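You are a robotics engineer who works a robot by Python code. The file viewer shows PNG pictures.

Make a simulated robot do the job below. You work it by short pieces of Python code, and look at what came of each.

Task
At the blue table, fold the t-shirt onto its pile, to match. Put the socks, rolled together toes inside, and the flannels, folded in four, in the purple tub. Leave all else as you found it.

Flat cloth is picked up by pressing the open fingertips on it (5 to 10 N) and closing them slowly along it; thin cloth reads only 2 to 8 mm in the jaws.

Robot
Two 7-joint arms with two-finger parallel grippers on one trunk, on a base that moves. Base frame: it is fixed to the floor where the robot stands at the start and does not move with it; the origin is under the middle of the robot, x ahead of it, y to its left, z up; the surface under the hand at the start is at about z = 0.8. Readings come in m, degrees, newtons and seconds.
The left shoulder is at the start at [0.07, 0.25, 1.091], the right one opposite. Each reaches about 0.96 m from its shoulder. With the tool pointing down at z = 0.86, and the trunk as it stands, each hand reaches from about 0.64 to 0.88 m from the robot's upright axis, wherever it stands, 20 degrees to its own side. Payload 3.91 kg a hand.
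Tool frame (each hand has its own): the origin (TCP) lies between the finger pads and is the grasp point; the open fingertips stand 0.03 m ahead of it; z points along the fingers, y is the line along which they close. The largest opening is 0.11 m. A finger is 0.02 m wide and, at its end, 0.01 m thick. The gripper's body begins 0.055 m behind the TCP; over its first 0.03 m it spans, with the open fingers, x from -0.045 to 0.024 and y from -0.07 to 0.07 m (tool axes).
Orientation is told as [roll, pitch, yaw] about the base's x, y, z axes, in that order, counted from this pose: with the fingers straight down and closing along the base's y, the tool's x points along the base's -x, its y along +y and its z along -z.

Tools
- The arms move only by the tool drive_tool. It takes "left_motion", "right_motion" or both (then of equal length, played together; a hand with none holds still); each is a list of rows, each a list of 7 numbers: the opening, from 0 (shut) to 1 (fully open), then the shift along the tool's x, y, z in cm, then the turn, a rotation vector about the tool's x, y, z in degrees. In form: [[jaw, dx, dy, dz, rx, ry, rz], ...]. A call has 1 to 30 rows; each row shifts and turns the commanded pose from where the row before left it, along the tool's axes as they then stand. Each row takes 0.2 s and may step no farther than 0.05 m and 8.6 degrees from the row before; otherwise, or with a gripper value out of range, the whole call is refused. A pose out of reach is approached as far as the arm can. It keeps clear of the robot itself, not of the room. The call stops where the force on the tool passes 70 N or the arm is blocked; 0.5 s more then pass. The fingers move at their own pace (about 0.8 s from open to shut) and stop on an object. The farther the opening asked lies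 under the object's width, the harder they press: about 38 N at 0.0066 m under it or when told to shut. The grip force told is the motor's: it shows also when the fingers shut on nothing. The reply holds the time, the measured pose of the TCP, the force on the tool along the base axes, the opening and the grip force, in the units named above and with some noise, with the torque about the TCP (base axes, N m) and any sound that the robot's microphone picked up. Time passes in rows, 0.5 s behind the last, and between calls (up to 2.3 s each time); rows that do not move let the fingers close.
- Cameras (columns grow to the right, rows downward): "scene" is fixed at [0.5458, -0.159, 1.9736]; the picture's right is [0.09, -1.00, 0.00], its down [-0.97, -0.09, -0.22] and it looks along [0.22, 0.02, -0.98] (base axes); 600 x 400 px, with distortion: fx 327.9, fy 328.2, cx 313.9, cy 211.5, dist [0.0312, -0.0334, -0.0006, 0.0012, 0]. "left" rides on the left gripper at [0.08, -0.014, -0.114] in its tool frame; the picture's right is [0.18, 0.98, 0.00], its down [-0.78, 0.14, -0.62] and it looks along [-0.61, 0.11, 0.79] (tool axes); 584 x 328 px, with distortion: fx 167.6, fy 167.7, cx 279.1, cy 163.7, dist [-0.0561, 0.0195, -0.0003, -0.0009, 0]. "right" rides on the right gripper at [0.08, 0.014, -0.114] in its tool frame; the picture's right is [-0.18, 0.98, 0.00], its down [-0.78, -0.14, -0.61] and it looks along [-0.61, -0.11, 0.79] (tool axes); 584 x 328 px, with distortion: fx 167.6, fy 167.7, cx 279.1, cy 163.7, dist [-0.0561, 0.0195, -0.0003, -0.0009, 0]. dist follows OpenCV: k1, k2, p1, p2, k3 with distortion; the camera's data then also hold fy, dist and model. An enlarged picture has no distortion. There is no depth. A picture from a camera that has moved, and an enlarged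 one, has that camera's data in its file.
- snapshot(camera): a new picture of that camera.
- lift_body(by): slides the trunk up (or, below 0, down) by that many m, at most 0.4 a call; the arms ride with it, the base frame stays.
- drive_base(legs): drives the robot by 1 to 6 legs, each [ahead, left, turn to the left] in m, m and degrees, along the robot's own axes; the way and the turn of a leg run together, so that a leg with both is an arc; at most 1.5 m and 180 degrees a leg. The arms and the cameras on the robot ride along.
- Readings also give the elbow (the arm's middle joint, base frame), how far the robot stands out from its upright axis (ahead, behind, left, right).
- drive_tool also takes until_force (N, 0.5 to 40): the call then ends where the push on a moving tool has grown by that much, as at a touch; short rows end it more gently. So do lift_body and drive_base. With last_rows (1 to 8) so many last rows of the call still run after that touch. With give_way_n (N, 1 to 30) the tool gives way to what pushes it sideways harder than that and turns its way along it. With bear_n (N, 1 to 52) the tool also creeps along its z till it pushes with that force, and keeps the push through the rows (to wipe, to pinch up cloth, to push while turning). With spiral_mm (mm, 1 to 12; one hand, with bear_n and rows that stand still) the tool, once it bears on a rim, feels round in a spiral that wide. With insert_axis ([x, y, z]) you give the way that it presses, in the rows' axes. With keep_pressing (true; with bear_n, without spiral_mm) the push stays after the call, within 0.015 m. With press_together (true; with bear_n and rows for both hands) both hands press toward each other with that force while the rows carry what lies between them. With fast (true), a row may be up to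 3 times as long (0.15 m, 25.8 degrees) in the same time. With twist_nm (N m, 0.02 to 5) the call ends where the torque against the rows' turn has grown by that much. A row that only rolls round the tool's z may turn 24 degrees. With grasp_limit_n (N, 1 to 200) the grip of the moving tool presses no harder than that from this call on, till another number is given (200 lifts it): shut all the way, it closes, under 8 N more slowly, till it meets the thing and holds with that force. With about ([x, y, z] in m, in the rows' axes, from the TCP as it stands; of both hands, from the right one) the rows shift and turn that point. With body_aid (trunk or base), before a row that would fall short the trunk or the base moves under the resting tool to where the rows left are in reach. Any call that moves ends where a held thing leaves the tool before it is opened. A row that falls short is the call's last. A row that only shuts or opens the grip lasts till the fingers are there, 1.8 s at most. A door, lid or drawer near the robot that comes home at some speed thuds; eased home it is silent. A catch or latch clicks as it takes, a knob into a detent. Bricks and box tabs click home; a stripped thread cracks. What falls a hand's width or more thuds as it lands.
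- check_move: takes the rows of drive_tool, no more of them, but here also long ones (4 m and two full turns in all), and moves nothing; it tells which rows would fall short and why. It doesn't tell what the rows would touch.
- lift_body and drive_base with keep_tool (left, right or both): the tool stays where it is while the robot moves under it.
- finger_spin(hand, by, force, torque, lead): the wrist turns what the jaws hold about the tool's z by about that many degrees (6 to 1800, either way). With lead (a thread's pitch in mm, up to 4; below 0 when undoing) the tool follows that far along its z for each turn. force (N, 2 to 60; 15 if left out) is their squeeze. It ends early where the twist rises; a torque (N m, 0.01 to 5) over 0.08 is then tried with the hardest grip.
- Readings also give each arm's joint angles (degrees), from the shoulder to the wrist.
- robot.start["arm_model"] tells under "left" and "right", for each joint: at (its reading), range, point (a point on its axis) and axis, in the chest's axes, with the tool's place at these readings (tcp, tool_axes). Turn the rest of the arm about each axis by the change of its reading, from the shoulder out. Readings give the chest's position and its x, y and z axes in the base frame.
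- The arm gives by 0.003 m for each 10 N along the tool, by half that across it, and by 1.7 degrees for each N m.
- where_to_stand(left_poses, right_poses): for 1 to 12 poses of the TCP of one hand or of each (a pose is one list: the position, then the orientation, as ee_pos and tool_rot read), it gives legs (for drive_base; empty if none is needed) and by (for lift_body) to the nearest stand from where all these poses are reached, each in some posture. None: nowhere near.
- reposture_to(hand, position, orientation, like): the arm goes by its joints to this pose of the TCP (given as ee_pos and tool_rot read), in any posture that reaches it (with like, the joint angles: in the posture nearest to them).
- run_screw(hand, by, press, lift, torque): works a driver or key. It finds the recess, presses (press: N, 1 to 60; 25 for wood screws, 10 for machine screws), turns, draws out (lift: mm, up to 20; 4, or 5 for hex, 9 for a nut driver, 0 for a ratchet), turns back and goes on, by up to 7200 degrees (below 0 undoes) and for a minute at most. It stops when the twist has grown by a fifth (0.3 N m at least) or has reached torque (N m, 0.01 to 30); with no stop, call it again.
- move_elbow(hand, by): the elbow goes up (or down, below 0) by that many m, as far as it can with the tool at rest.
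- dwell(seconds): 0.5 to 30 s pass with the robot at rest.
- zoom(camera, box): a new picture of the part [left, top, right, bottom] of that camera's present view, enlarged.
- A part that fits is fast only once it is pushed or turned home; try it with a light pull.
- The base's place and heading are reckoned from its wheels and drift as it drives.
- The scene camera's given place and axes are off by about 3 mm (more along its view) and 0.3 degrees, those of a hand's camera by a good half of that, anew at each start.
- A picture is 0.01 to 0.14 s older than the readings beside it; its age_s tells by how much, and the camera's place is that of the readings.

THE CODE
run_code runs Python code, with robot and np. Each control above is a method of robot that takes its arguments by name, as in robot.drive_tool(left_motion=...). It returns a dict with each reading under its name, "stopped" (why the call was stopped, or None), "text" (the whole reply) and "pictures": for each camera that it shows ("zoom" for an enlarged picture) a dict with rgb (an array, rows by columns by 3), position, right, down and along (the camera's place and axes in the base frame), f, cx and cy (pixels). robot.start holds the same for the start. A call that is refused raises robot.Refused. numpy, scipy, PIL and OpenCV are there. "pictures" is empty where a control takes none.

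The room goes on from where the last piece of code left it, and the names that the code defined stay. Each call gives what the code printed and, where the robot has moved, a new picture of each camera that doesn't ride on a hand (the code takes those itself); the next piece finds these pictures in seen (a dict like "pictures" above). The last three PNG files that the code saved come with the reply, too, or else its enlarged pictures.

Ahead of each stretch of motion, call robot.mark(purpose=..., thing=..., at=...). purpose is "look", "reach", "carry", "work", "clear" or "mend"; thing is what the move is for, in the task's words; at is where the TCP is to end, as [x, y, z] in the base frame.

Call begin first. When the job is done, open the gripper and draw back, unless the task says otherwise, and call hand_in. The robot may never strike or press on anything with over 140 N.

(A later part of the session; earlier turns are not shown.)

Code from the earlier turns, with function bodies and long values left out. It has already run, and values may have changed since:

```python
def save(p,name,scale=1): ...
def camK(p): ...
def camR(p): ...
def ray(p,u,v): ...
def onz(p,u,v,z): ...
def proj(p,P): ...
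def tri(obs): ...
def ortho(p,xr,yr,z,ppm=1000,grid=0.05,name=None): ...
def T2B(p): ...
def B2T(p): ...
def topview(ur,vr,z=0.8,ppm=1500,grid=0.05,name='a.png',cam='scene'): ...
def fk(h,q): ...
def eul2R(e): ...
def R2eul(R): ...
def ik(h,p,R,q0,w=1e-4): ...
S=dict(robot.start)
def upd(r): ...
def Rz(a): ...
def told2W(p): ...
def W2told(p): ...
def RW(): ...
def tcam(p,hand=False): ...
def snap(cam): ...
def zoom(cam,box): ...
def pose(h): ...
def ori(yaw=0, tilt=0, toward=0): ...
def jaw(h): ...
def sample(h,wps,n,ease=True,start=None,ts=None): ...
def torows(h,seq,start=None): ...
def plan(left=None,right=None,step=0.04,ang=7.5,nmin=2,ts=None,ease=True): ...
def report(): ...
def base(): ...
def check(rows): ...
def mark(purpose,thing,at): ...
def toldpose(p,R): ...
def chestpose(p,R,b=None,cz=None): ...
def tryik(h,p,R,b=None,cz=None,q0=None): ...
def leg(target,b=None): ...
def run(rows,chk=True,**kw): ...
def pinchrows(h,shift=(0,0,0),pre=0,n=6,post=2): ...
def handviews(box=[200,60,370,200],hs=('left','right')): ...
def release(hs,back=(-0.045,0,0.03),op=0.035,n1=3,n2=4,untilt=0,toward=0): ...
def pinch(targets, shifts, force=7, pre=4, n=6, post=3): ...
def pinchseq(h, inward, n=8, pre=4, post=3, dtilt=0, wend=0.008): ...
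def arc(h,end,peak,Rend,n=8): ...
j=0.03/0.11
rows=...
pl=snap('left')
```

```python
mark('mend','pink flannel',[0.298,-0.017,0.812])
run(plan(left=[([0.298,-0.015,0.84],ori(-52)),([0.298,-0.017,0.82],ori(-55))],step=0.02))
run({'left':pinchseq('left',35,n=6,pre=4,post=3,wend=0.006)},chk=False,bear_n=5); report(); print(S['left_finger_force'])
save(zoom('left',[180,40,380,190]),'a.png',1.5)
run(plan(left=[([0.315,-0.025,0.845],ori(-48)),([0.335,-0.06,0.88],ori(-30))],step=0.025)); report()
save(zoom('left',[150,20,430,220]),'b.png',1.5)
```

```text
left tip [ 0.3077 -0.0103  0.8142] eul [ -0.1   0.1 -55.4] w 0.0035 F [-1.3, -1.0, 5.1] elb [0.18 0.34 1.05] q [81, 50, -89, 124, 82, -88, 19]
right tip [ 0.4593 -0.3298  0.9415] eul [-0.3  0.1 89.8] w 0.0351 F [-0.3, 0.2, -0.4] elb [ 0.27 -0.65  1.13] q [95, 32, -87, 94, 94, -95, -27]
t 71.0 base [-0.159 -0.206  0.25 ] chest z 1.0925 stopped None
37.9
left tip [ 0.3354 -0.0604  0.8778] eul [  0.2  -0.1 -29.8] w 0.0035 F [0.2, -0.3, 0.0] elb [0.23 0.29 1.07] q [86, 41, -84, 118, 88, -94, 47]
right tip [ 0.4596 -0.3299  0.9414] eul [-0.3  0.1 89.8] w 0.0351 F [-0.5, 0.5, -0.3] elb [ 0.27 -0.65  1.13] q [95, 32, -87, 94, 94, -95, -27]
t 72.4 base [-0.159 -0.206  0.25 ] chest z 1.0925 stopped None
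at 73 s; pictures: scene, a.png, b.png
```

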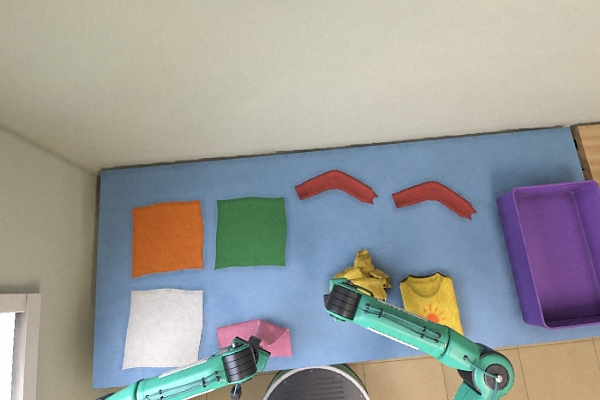

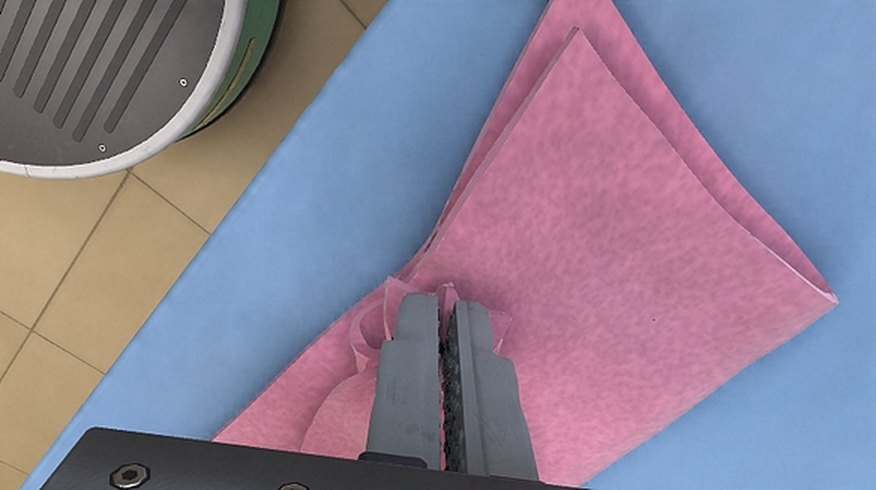

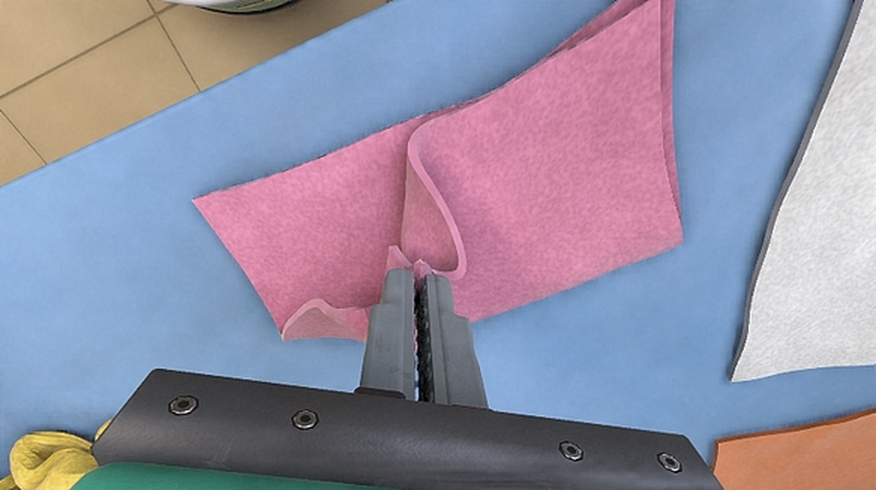

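```python
run(plan(left=[([0.372,-0.095,0.90],ori(-12)),([0.36,-0.115,0.892],ori(0))],step=0.025)); report()
save(zoom('left',[150,20,430,220]),'a.png',1.5)
save(zoom('right',[280,100,480,250]),'b.png',1.5)
q,raw=topview((0.23,0.45),(-0.2,0.13),z=0.81,ppm=2400,grid=0.02,name='c.png')
```

```text
left tip [ 0.36   -0.1144  0.8925] eul [ 0.1  0.3 -0.3] w 0.0035 F [0.7, 0.1, -0.2] elb [0.26 0.24 1.08] q [89, 32, -84, 111, 91, -95, 78]
right tip [ 0.4595 -0.33    0.9414] eul [-0.3  0.1 89.8] w 0.0351 F [-0.3, 0.2, -0.3] elb [ 0.27 -0.65  1.12] q [96, 32, -87, 94, 95, -96, -27]
t 74.6 base [-0.159 -0.206  0.25 ] chest z 1.0882 stopped None
at 75 s; pictures: scene, a.png, b.png, c.png
```

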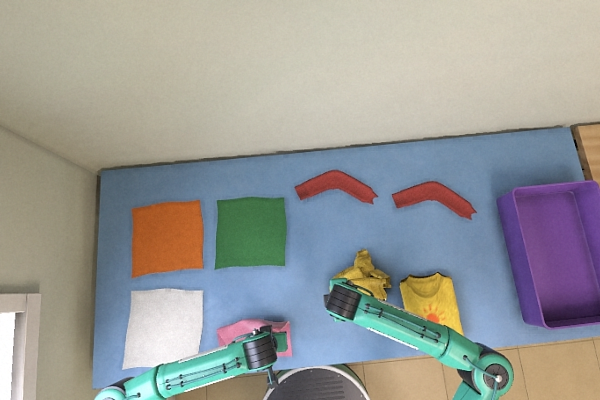

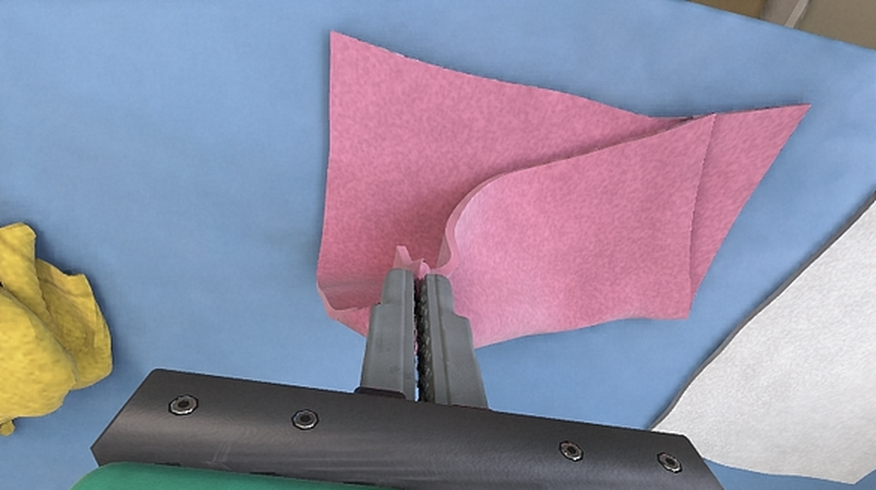

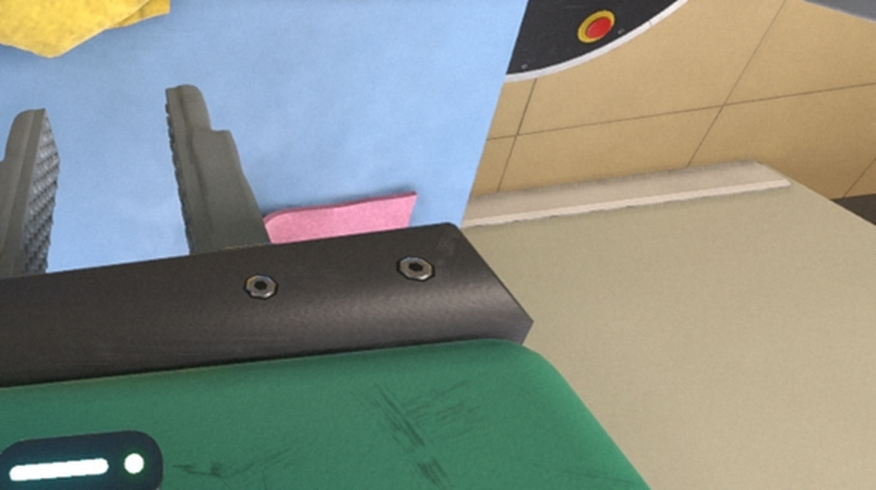

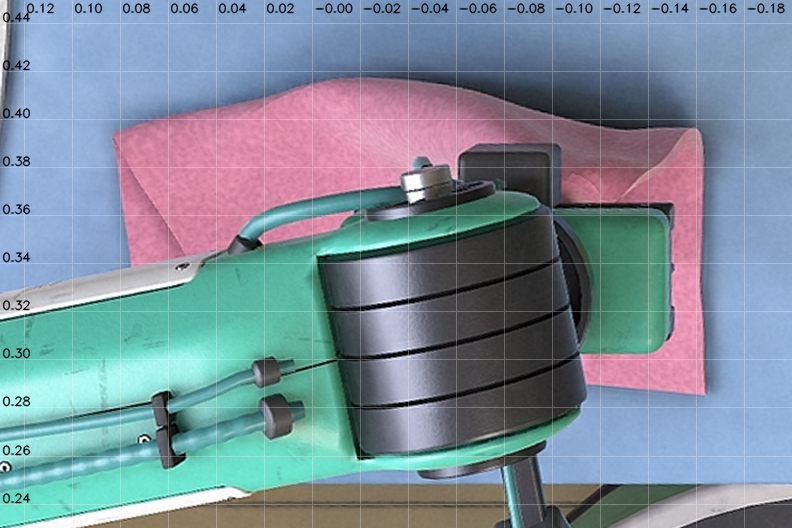

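```python
run(plan(left=[([0.385,-0.128,0.885],ori(3)),([0.345,-0.132,0.868],ori(3,8,0)),([0.303,-0.131,0.818],ori(3,20,0))],step=0.022)); report()
save(zoom('left',[150,20,450,220]),'a.png',1.5)
q,raw=topview((0.23,0.45),(-0.2,0.13),z=0.81,ppm=2400,grid=0.02,name='c.png')
```

```text
left tip [ 0.303  -0.1317  0.8176] eul [ -1.1 -20.    3.5] w 0.0035 F [0.1, -0.4, 0.1] elb [0.27 0.24 1.04] q [83, 31, -94, 130, 60, -91, 103]
right tip [ 0.4596 -0.33    0.9414] eul [-0.3  0.1 89.8] w 0.0351 F [0.1, 0.0, 0.0] elb [ 0.27 -0.65  1.13] q [96, 32, -87, 94, 95, -96, -27]
t 77.3 base [-0.159 -0.206  0.25 ] chest z 1.0879 stopped None
at 77 s; pictures: scene, a.png, c.png
```

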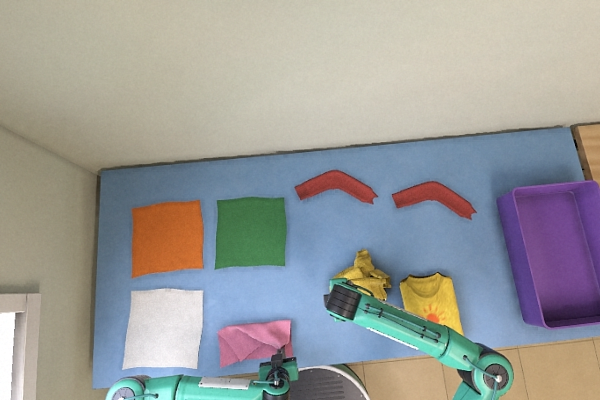

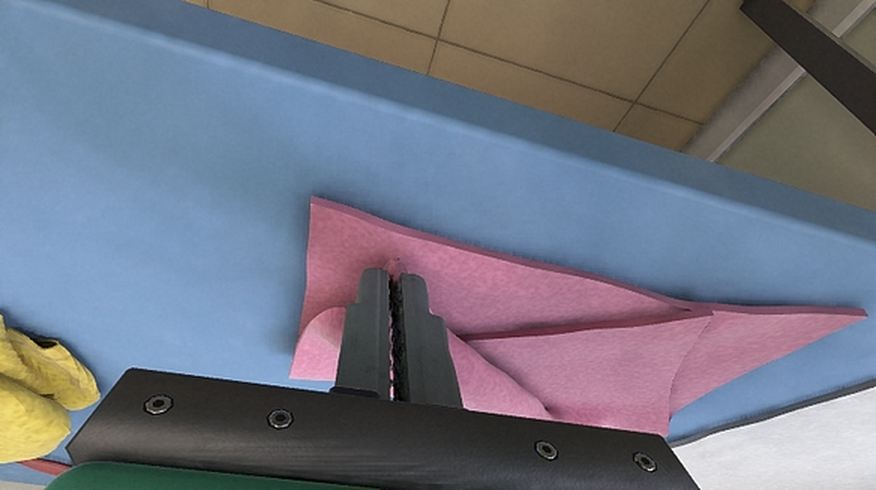

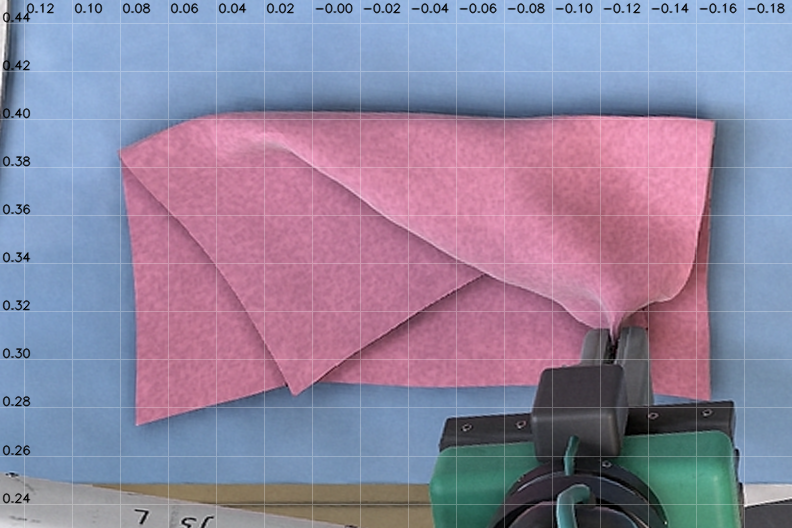

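```python
j=0.03/0.11
mark('mend','pink flannel',[0.305,0.0,0.85])
rows=plan(left=[([0.301,-0.131,0.82],ori(3,20,0),j),([0.29,-0.128,0.855],ori(0,12,0)),([0.298,-0.05,0.875],ori(-30,3,0)),([0.308,0.005,0.855],ori(-55))],
 right=[(None,),(None,),([0.41,-0.29,0.925],ori(90),j),([0.33,-0.22,0.89],ori(90))],ts=[0.15,0.33,0.66,1],nmin=14)
print(check(rows))
run(rows); report()
pl=snap('left'); pr=snap('right')
ortho(pl,(0.23,0.45),(-0.2,0.13),0.807,2400,0.02,'a.png');
ortho(pr,(0.23,0.45),(-0.2,0.13),0.807,2400,0.02,'b.png');
q,raw=topview((0.23,0.45),(-0.2,0.13),z=0.81,ppm=2400,grid=0.02,name='c.png')
```

```text
every row is in reach
left tip [0.308  0.0053 0.855 ] eul [ -0.1  -0.3 -55. ] w 0.0304 F [-0.1, -0.1, -0.2] elb [0.17 0.35 1.08] q [88, 52, -89, 125, 88, -90, 18]
right tip [ 0.3291 -0.221   0.8888] eul [ 0.3  0.  90.3] w 0.029 F [0.1, -0.1, 0.1] elb [ 0.29 -0.59  1.1 ] q [92, 23, -89, 111, 93, -91, -2]
t 81.9 base [-0.159 -0.206  0.25 ] chest z 1.0876 stopped None
at 82 s; pictures: scene, a.png, b.png, c.png
```

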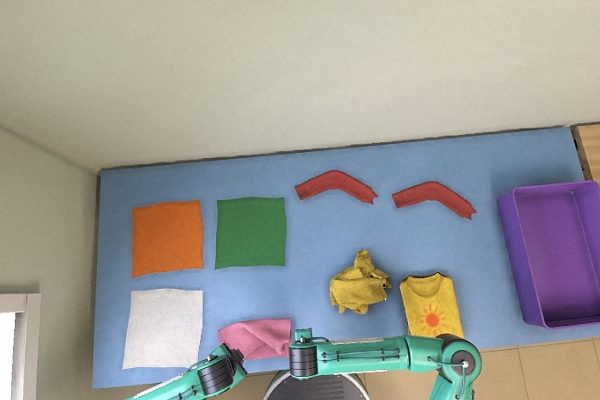

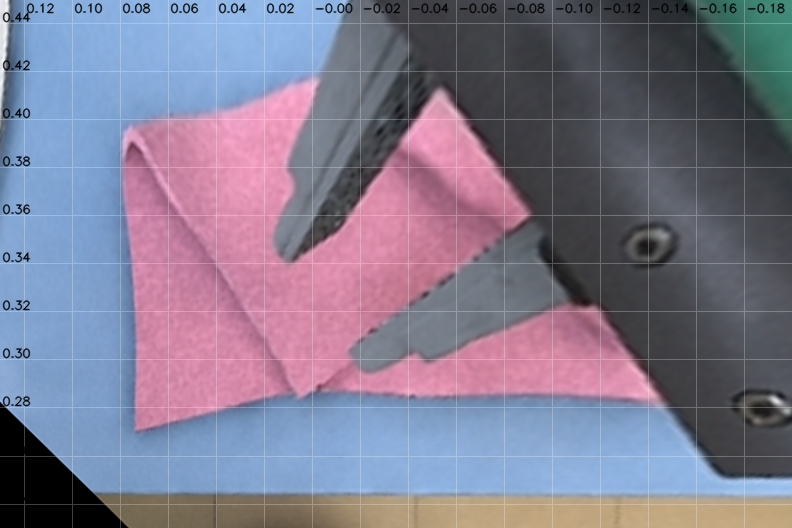

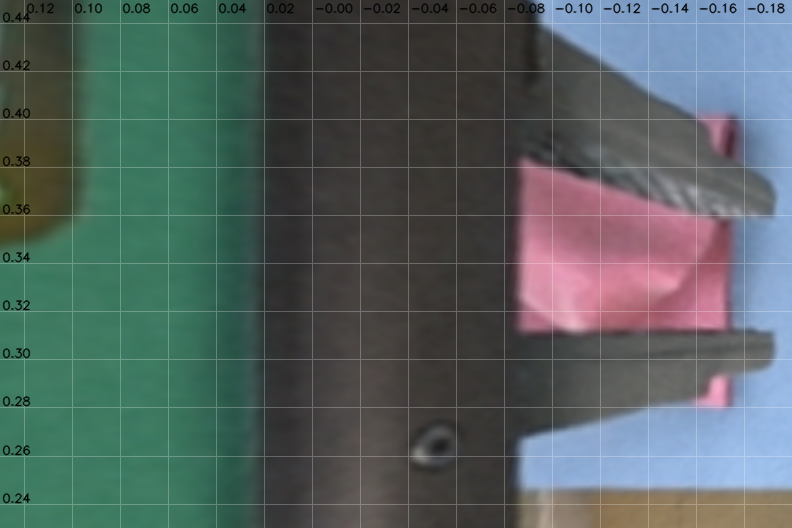

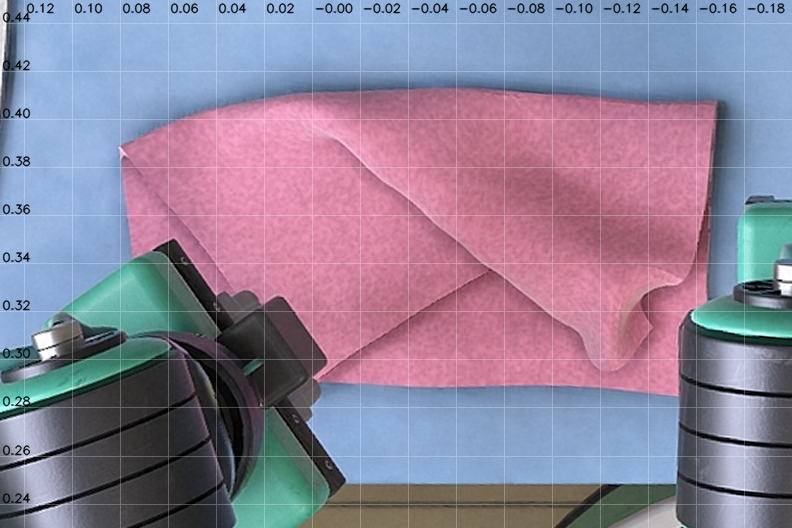

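```python
mark('mend','pink flannel',[0.306,0.058,0.815])
run(plan(left=[([0.307,0.002,0.814],ori(-57))],step=0.02))
run({'left':pinchseq('left',33,n=6,pre=4,post=3,wend=0.006)},chk=False,bear_n=6); report(); print(S['left_finger_force'])
save(zoom('left',[180,40,380,190]),'a.png',1.5)
run(plan(left=[([0.318,0.022,0.835],ori(-66)),([0.312,0.05,0.835],ori(-82,8,0)),([0.304,0.058,0.822],ori(-88,14,0))],step=0.02)); report()
save(zoom('left',[130,20,430,220]),'b.png',1.5)
q,raw=topview((0.23,0.45),(-0.2,0.13),z=0.81,ppm=2400,grid=0.02,name='c.png')
```

```text
left tip [0.3168 0.008  0.8054] eul [ -0.2   0.2 -57. ] w 0.0064 F [-1.4, -1.0, 6.3] elb [0.17 0.35 1.05] q [83, 52, -92, 123, 82, -86, 14]
right tip [ 0.3287 -0.2206  0.8891] eul [ 0.3  0.  90.3] w 0.029 F [0.1, 0.0, -0.2] elb [ 0.29 -0.59  1.1 ] q [92, 23, -89, 111, 93, -91, -2]
t 90.4 base [-0.159 -0.206  0.25 ] chest z 1.0876 stopped None
13.6
left tip [0.3045 0.0582 0.8211] eul [ 14.3  -0.4 -88.1] w 0.0035 F [-0.1, -0.5, -0.1] elb [0.11 0.4  1.06] q [83, 64, -92, 134, 68, -82, -16]
right tip [ 0.3288 -0.2198  0.8893] eul [ 0.3  0.  90.3] w 0.029 F [0.0, 0.2, -0.2] elb [ 0.29 -0.59  1.1 ] q [92, 23, -89, 111, 93, -91, -2]
t 91.9 base [-0.159 -0.206  0.25 ] chest z 1.0877 stopped None
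at 92 s; pictures: scene, a.png, b.png, c.png
```

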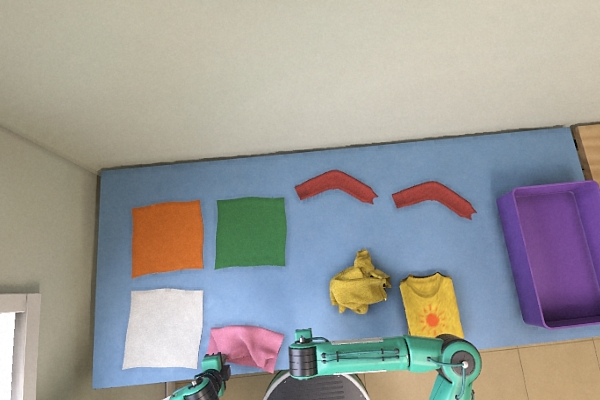

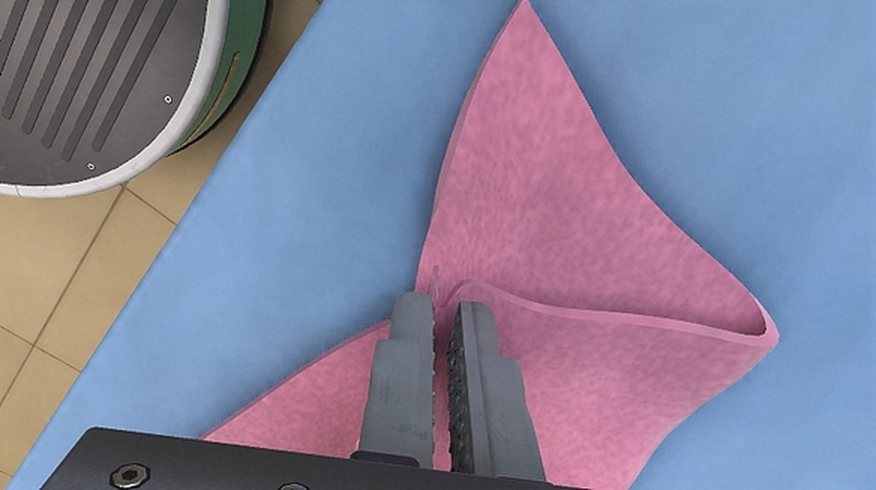

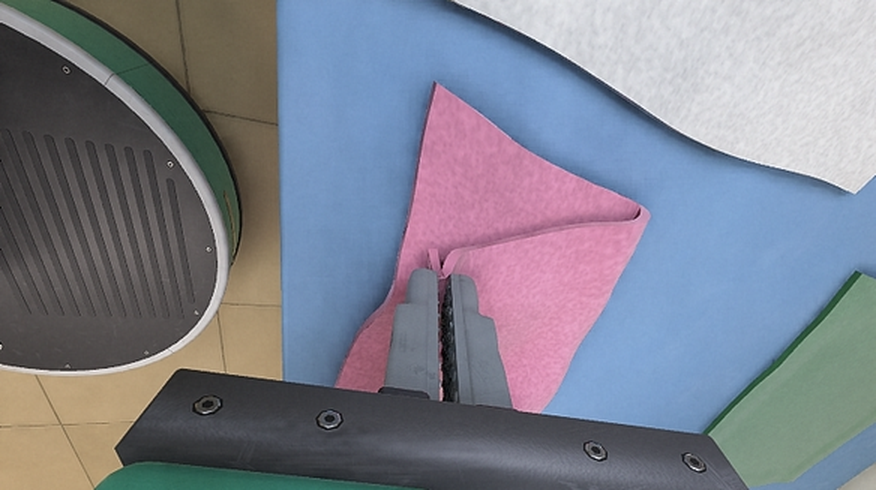

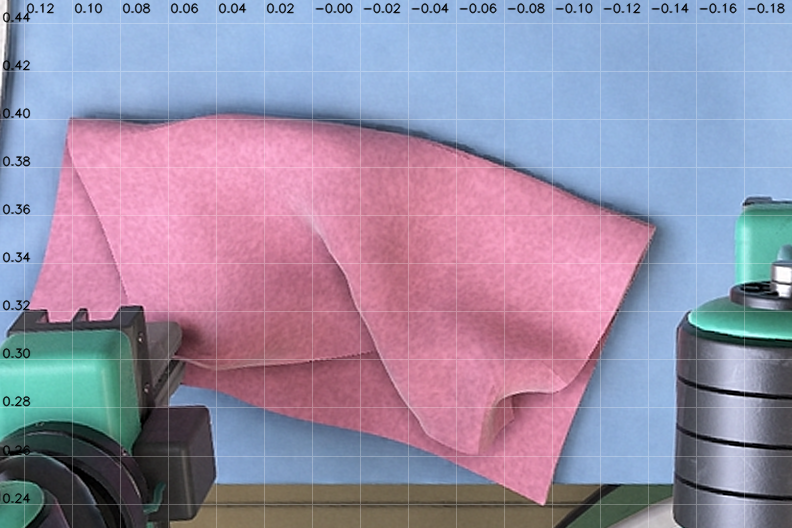

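```python
q,raw=topview((0.235,0.335),(-0.14,0.0),z=0.812,ppm=6000,grid=0.02,name='c.png')
save(zoom('right',[240,80,380,170]),'a.png',1.5)
```

```text
at 92 s; pictures: c.png, a.png
```

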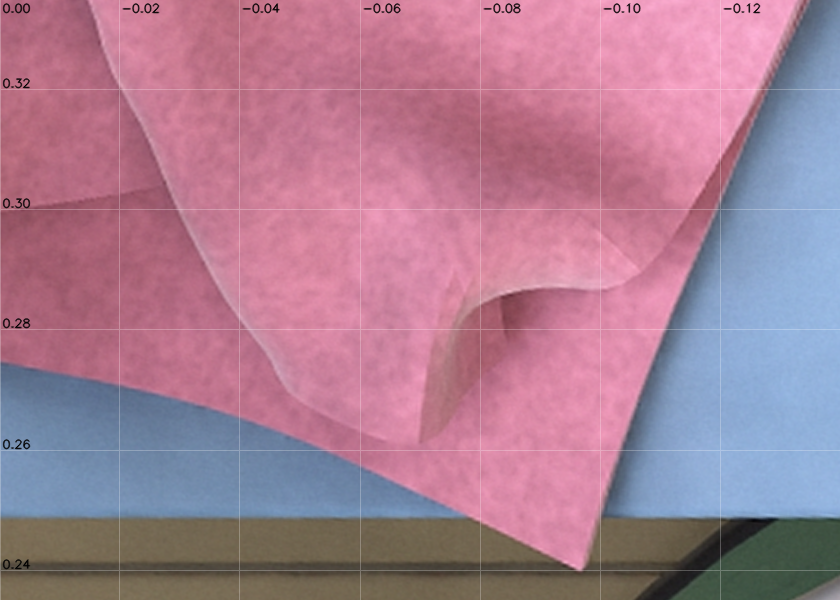

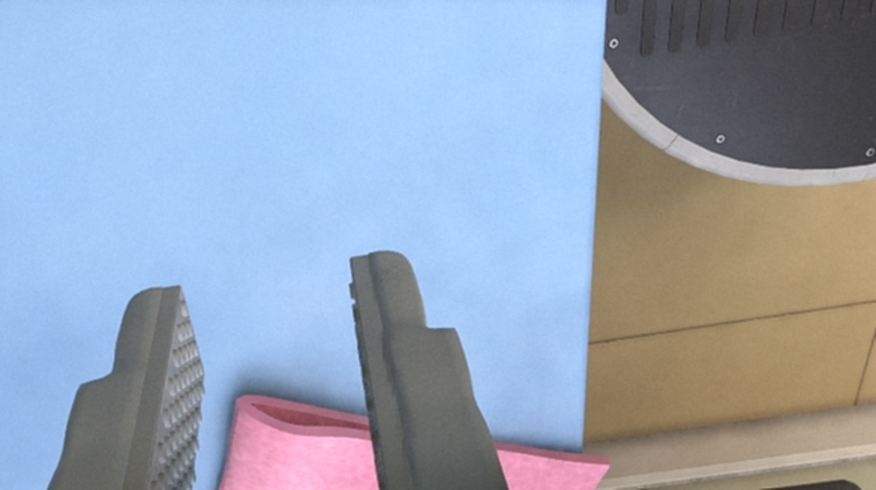

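```python
mark('mend','pink flannel',[0.279,-0.074,0.806])
Rr=ori(72,10,70)
rows=plan(right=[([0.29,-0.10,0.865],Rr,0.04/0.11),([0.278,-0.073,0.835],)],step=0.03)
print(check(rows)); run(rows); report()
pr=snap('right'); save(zoom('right',[200,60,380,180]),'a.png',1.5)
z=zoom('right',[200,60,380,180]); ortho(z,(0.235,0.335),(-0.14,0.0),0.81,6000,0.02,'b.png');
```

```text
every row is in reach
left tip [0.304  0.0583 0.8206] eul [ 14.2  -0.4 -88. ] w 0.0035 F [-0.1, -0.3, 0.2] elb [0.11 0.4  1.07] q [83, 64, -93, 134, 68, -81, -16]
right tip [ 0.2794 -0.0734  0.8353] eul [-0.4 -9.7 72. ] w 0.0403 F [-0.3, 0.6, -0.1] elb [ 0.32 -0.48  1.06] q [86, 6, -92, 107, 80, -81, 30]
t 94.7 base [-0.159 -0.206  0.25 ] chest z 1.0922 stopped None
at 95 s; pictures: scene, a.png, b.png
```

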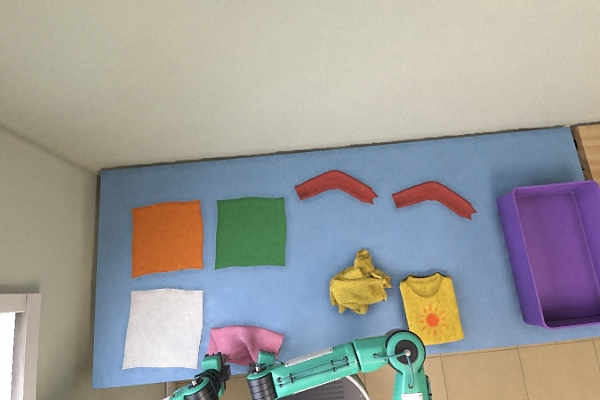

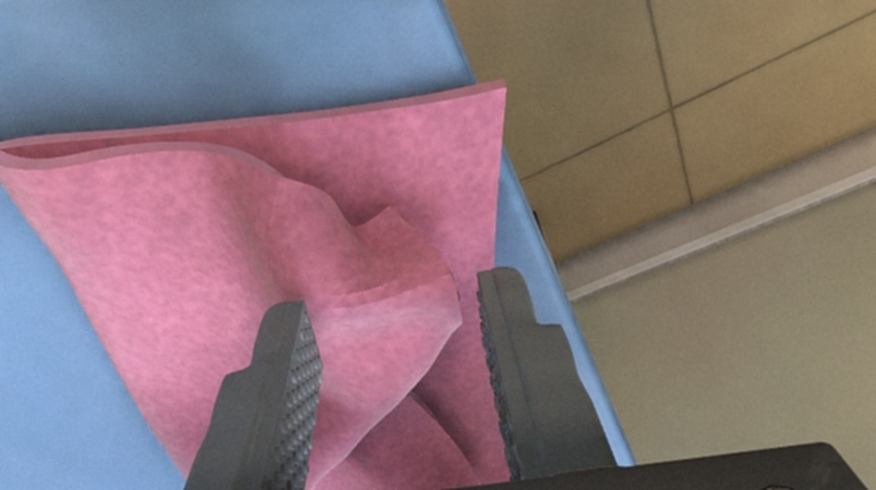

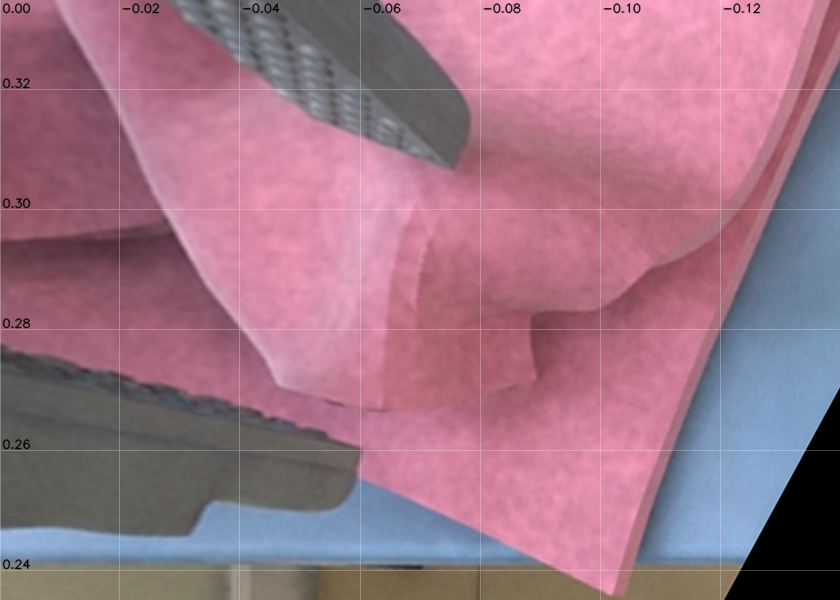

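```python
run(plan(right=[([0.280,-0.075,0.8068],)],step=0.015))
run({'right':pinchseq('right',-18,n=5,pre=0,post=3,wend=0.014)},chk=False); report(); print(S['right_finger_force'])
save(zoom('right',[200,60,380,180]),'a.png',1.5)
run(plan(left=[([0.325,0.062,0.86],ori(-90,8,0))],right=[([0.32,-0.098,0.86],ori(82,6,45))],step=0.02)); report()
save(zoom('right',[150,30,430,210]),'b.png',1.5)
save(zoom('left',[150,30,430,210]),'c.png',1.5)
```

```text
left tip [0.304  0.0583 0.8206] eul [ 14.2  -0.4 -88. ] w 0.0035 F [0.2, -0.3, -0.1] elb [0.11 0.4  1.07] q [83, 64, -93, 134, 68, -81, -16]
right tip [ 0.2921 -0.0793  0.8076] eul [ -0.5 -10.   71.9] w 0.0046 F [-0.3, 1.1, 2.7] elb [ 0.31 -0.49  1.04] q [83, 8, -94, 106, 77, -79, 28]
t 98.0 base [-0.159 -0.206  0.25 ] chest z 1.0922 stopped None
38.2
left tip [0.3253 0.062  0.8598] eul [  8.2   0.  -90. ] w 0.0035 F [-0.1, -0.2, -0.5] elb [0.12 0.39 1.09] q [88, 62, -90, 128, 80, -86, -24]
right tip [ 0.3196 -0.0976  0.8598] eul [-3.5 -4.5 82.1] w 0.0046 F [-0.3, 0.5, -0.1] elb [ 0.32 -0.48  1.09] q [90, 8, -92, 103, 85, -85, 14]
t 99.4 base [-0.159 -0.206  0.25 ] chest z 1.0918 stopped None
at 99 s; pictures: scene, a.png, b.png, c.png
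```

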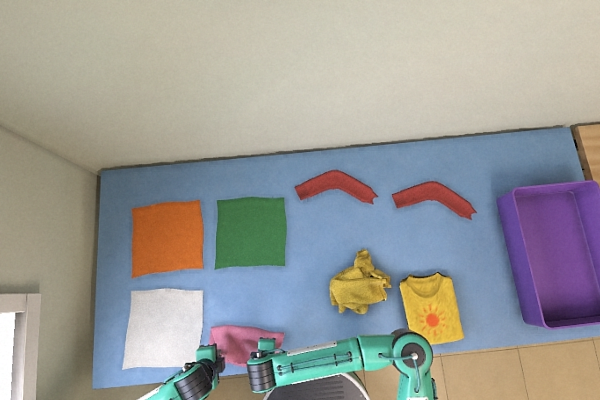

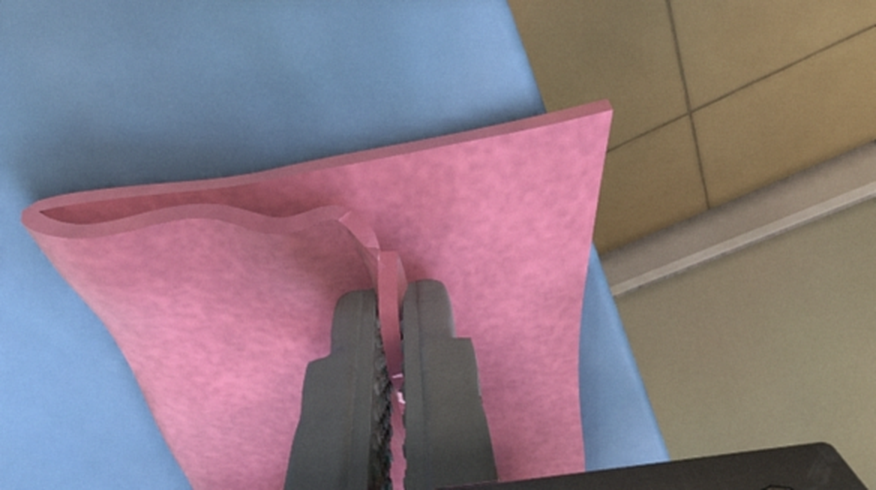

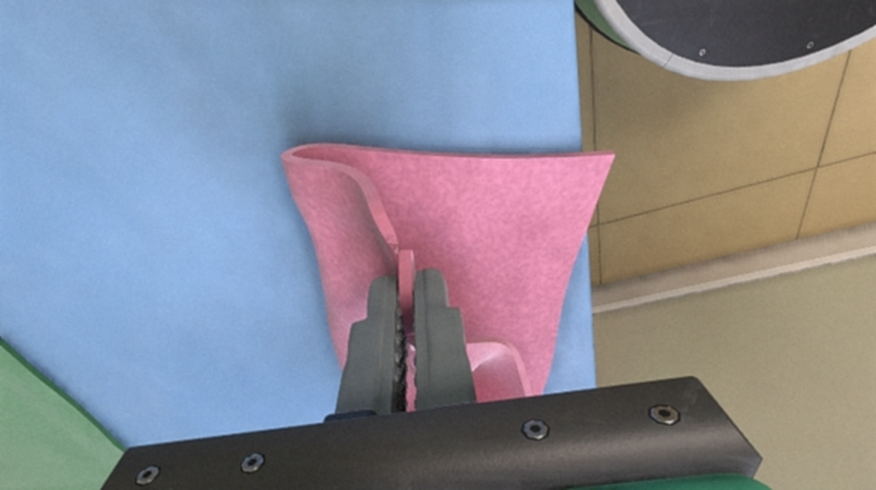

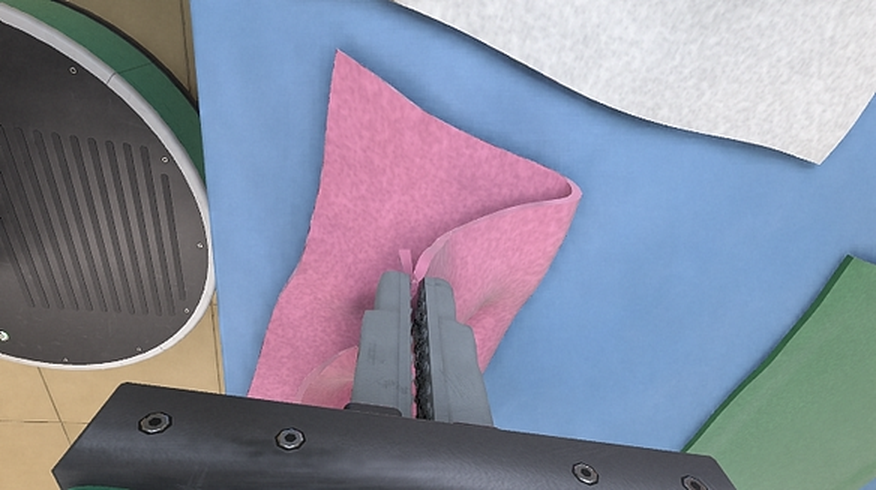

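```python
mark('mend','pink flannel',[0.47,-0.125,0.885])
run(plan(left=[([0.37,0.078,0.895],ori(-90)),([0.475,0.08,0.885],ori(-90))],right=[([0.365,-0.122,0.895],ori(90)),([0.475,-0.125,0.885],ori(90))],step=0.025)); report()
pl=snap('left'); pr=snap('right'); save(pl,'a.png',1.6); save(pr,'b.png',1.6)
q,raw=topview((0.23,0.53),(-0.2,0.13),z=0.802,ppm=2400,grid=0.02,name='c.png')
```

```text
left tip [0.4747 0.0795 0.8842] eul [  0.1   0.  -90.2] w 0.0035 F [0.3, -1.4, -0.5] elb [0.2  0.33 1.09] q [90, 48, -88, 94, 90, -92, -44]
right tip [ 0.4757 -0.1249  0.8845] eul [-0.3 -0.1 90.1] w 0.0043 F [-0.7, 1.8, -0.6] elb [ 0.32 -0.46  1.1 ] q [91, 5, -89, 73, 90, -91, -21]
t 101.6 base [-0.159 -0.206  0.25 ] chest z 1.0924 stopped None
at 102 s; pictures: scene, a.png, b.png, c.png
```

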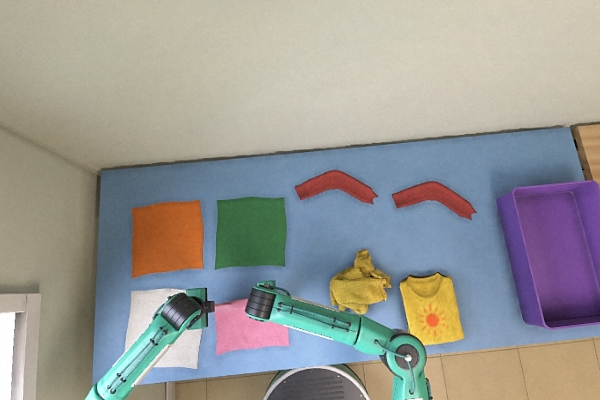

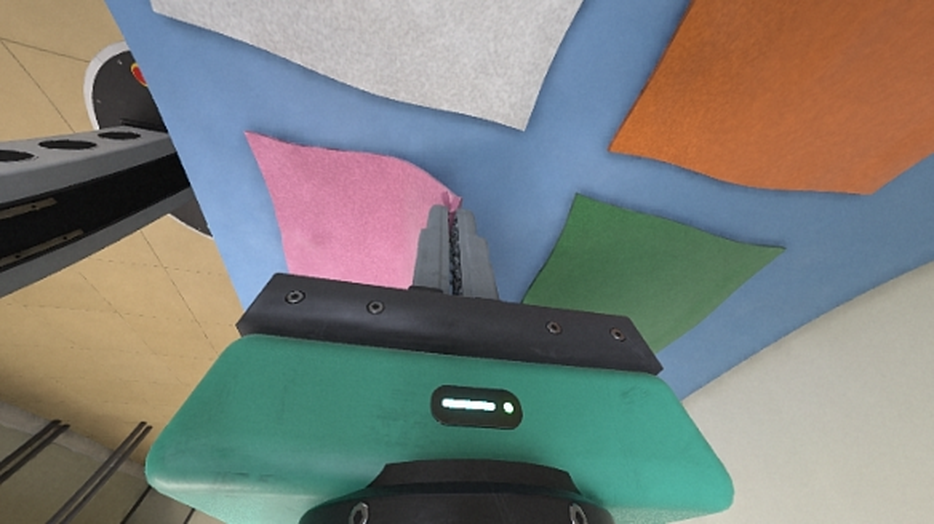

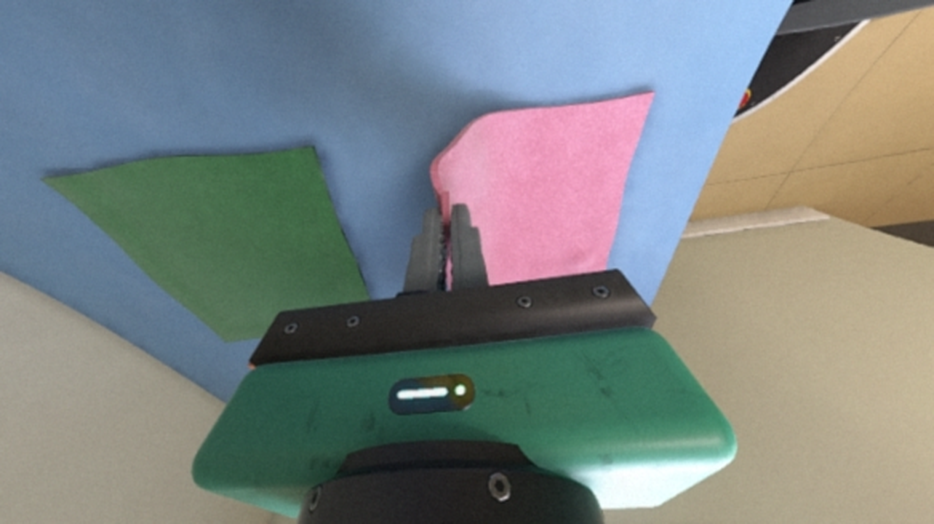

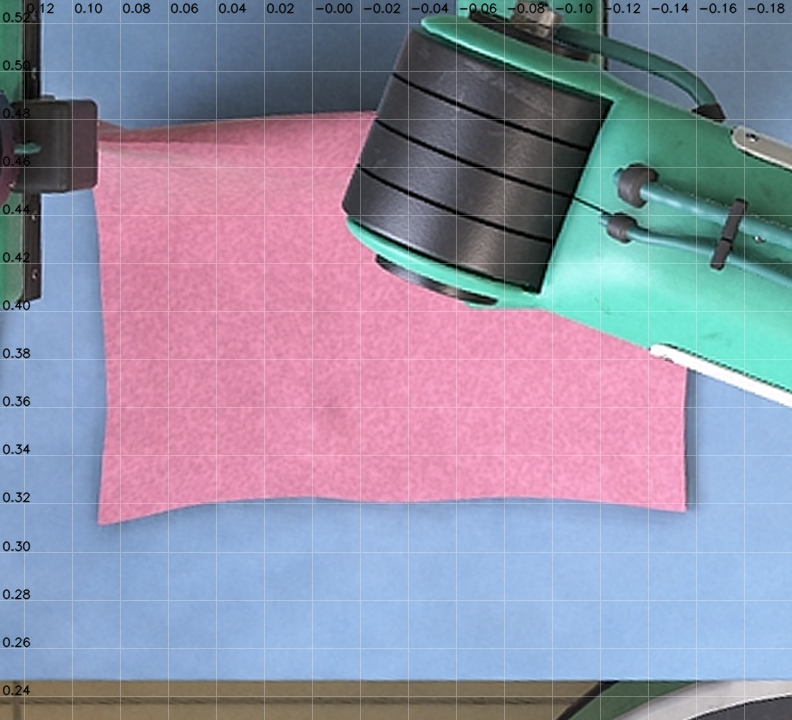

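```python
mark('work','pink flannel',[0.342,-0.133,0.82])
rows=plan(left=[([0.43,0.076,0.888],ori(-90,12,0)),([0.378,0.073,0.863],ori(-90,25,0)),([0.343,0.072,0.821],ori(-90,35,0))],
          right=[([0.43,-0.129,0.89],ori(90,12,0)),([0.378,-0.132,0.865],ori(90,25,0)),([0.343,-0.133,0.821],ori(90,35,0))],step=0.022)
run(rows); report()
q,raw=topview((0.23,0.53),(-0.2,0.13),z=0.806,ppm=2400,grid=0.02,name='a.png')
mark('clear','pink flannel',[0.31,-0.133,0.86])
release(('left','right'),back=(-0.035,0,0.035),untilt=16); report()
q,raw=topview((0.23,0.53),(-0.2,0.13),z=0.806,ppm=2400,grid=0.02,name='c.png')
```

```text
left tip [0.3427 0.0716 0.8221] eul [ 34.5  -0.1 -90. ] w 0.0035 F [-0.6, -1.6, 0.3] elb [0.08 0.41 1.06] q [79, 68, -96, 138, 41, -73, -11]
right tip [ 0.3422 -0.1327  0.8223] eul [-34.9  -0.3  90.3] w 0.0041 F [-0.6, 2.3, -0.6] elb [ 0.32 -0.48  1.1 ] q [92, 7, -106, 116, 52, -89, 24]
t 104.3 base [-0.159 -0.206  0.25 ] chest z 1.0919 stopped None
left tip [0.3082 0.0717 0.863 ] eul [ 19.    0.3 -89.9] w 0.0354 F [-0.1, -0.1, 0.1] elb [0.08 0.41 1.08] q [87, 67, -90, 137, 68, -82, -19]
right tip [ 0.3078 -0.1325  0.8626] eul [-18.7  -0.1  89.8] w 0.0351 F [-0.4, 0.6, -0.7] elb [ 0.31 -0.49  1.11] q [93, 9, -96, 115, 72, -89, 17]
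t 106.2 base [-0.159 -0.206  0.25 ] chest z 1.0935 stopped None
at 106 s; pictures: scene, a.png, c.png
```

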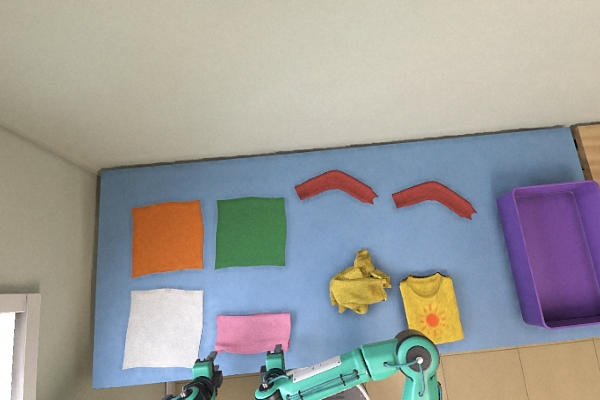

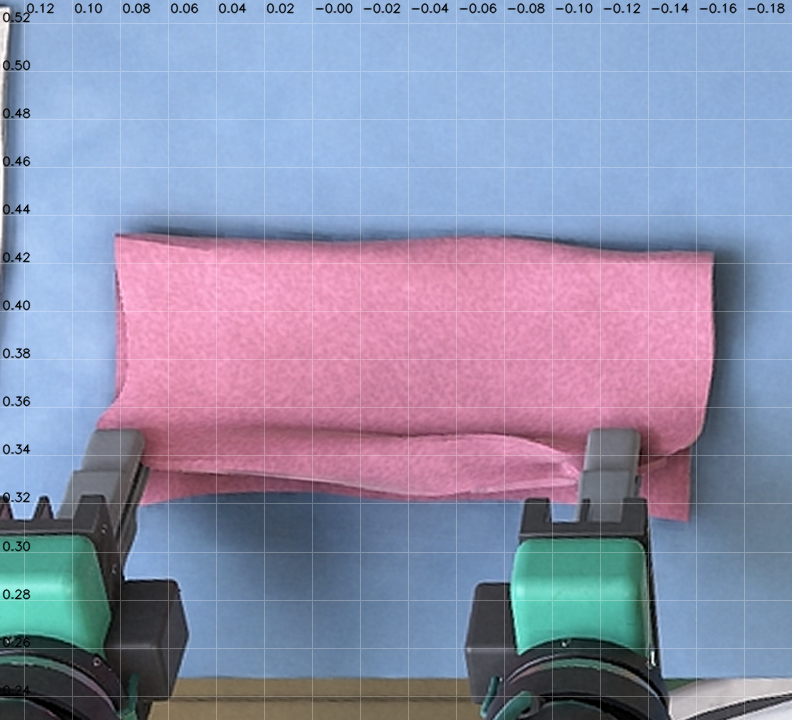

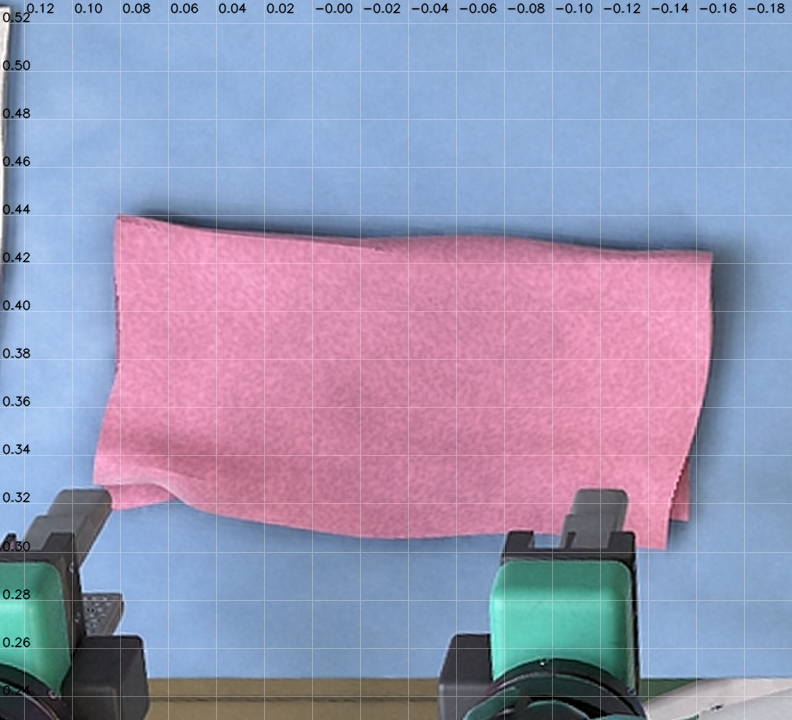

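```python
OP=0.072
pL=np.array([0.368,-0.040,0.835])
mark('reach','pink flannel',pL)
rows=plan(left=[([0.335,0.03,0.88],ori(-50,8,0)),([0.366,-0.035,0.855],ori(-8),OP/0.11),(pL,ori(-4))],
          right=[([0.36,-0.25,0.915],ori(90,8,0)),([0.44,-0.32,0.94],ori(90)),([0.45,-0.33,0.94],ori(90))],ts=[0.45,0.88,1])
print(len(rows['left']),check(rows))
run(rows); report()
pl=snap('left'); ortho(pl,(0.27,0.47),(-0.2,0.13),0.805,2400,0.02,'b.png');
```

```text
18 every row is in reach
left tip [ 0.3674 -0.0403  0.8351] eul [-0.2  0.3 -3.8] w 0.0725 F [-0.1, -0.2, 0.2] elb [0.22 0.3  1.06] q [84, 42, -88, 113, 85, -90, 67]
right tip [ 0.4494 -0.331   0.9407] eul [-0.3  0.1 90. ] w 0.0351 F [-0.2, 0.3, -0.2] elb [ 0.26 -0.65  1.13] q [96, 33, -88, 96, 95, -95, -26]
t 110.4 base [-0.159 -0.206  0.25 ] chest z 1.093 stopped None
at 110 s; pictures: scene, b.png
```

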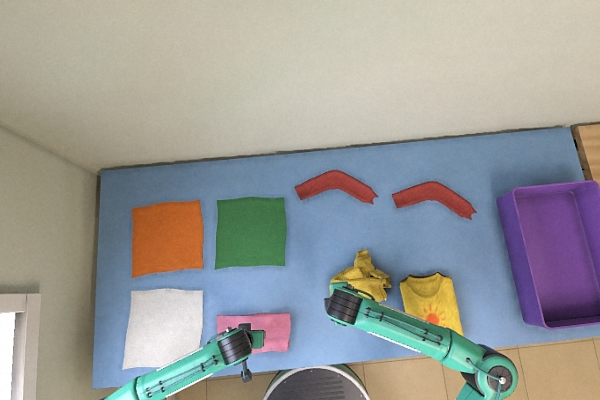

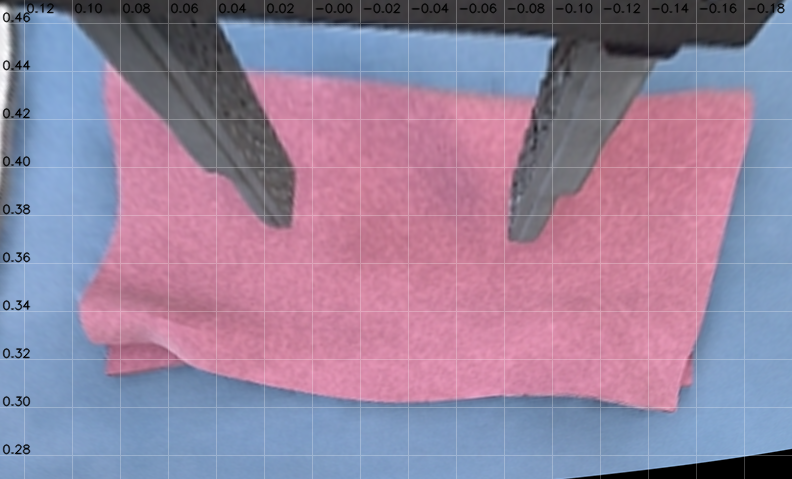

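```python
mark('work','pink flannel',[0.368,-0.041,0.805])
pinch({'left':[0.368,-0.041,0.811]},{'left':(0,0,0)},force=7,pre=3,n=9,post=3)
report(); print(S['left_finger_force'])
pl=snap('left'); save(zoom('left',[140,10,420,200]),'a.png',1.5)
```

```text
left tip [ 0.3689 -0.0415  0.806 ] eul [ 0.   0.  -3.6] w 0.0093 F [-0.2, 0.3, 7.4] elb [0.22 0.3  1.05] q [81, 42, -90, 112, 82, -88, 67]
right tip [ 0.4491 -0.331   0.9408] eul [-0.3  0.1 90. ] w 0.0351 F [-0.4, 0.3, 0.0] elb [ 0.26 -0.65  1.13] q [96, 33, -88, 96, 95, -95, -26]
t 114.5 base [-0.159 -0.206  0.25 ] chest z 1.0931 stopped None
38.0
at 115 s; pictures: scene, a.png
```

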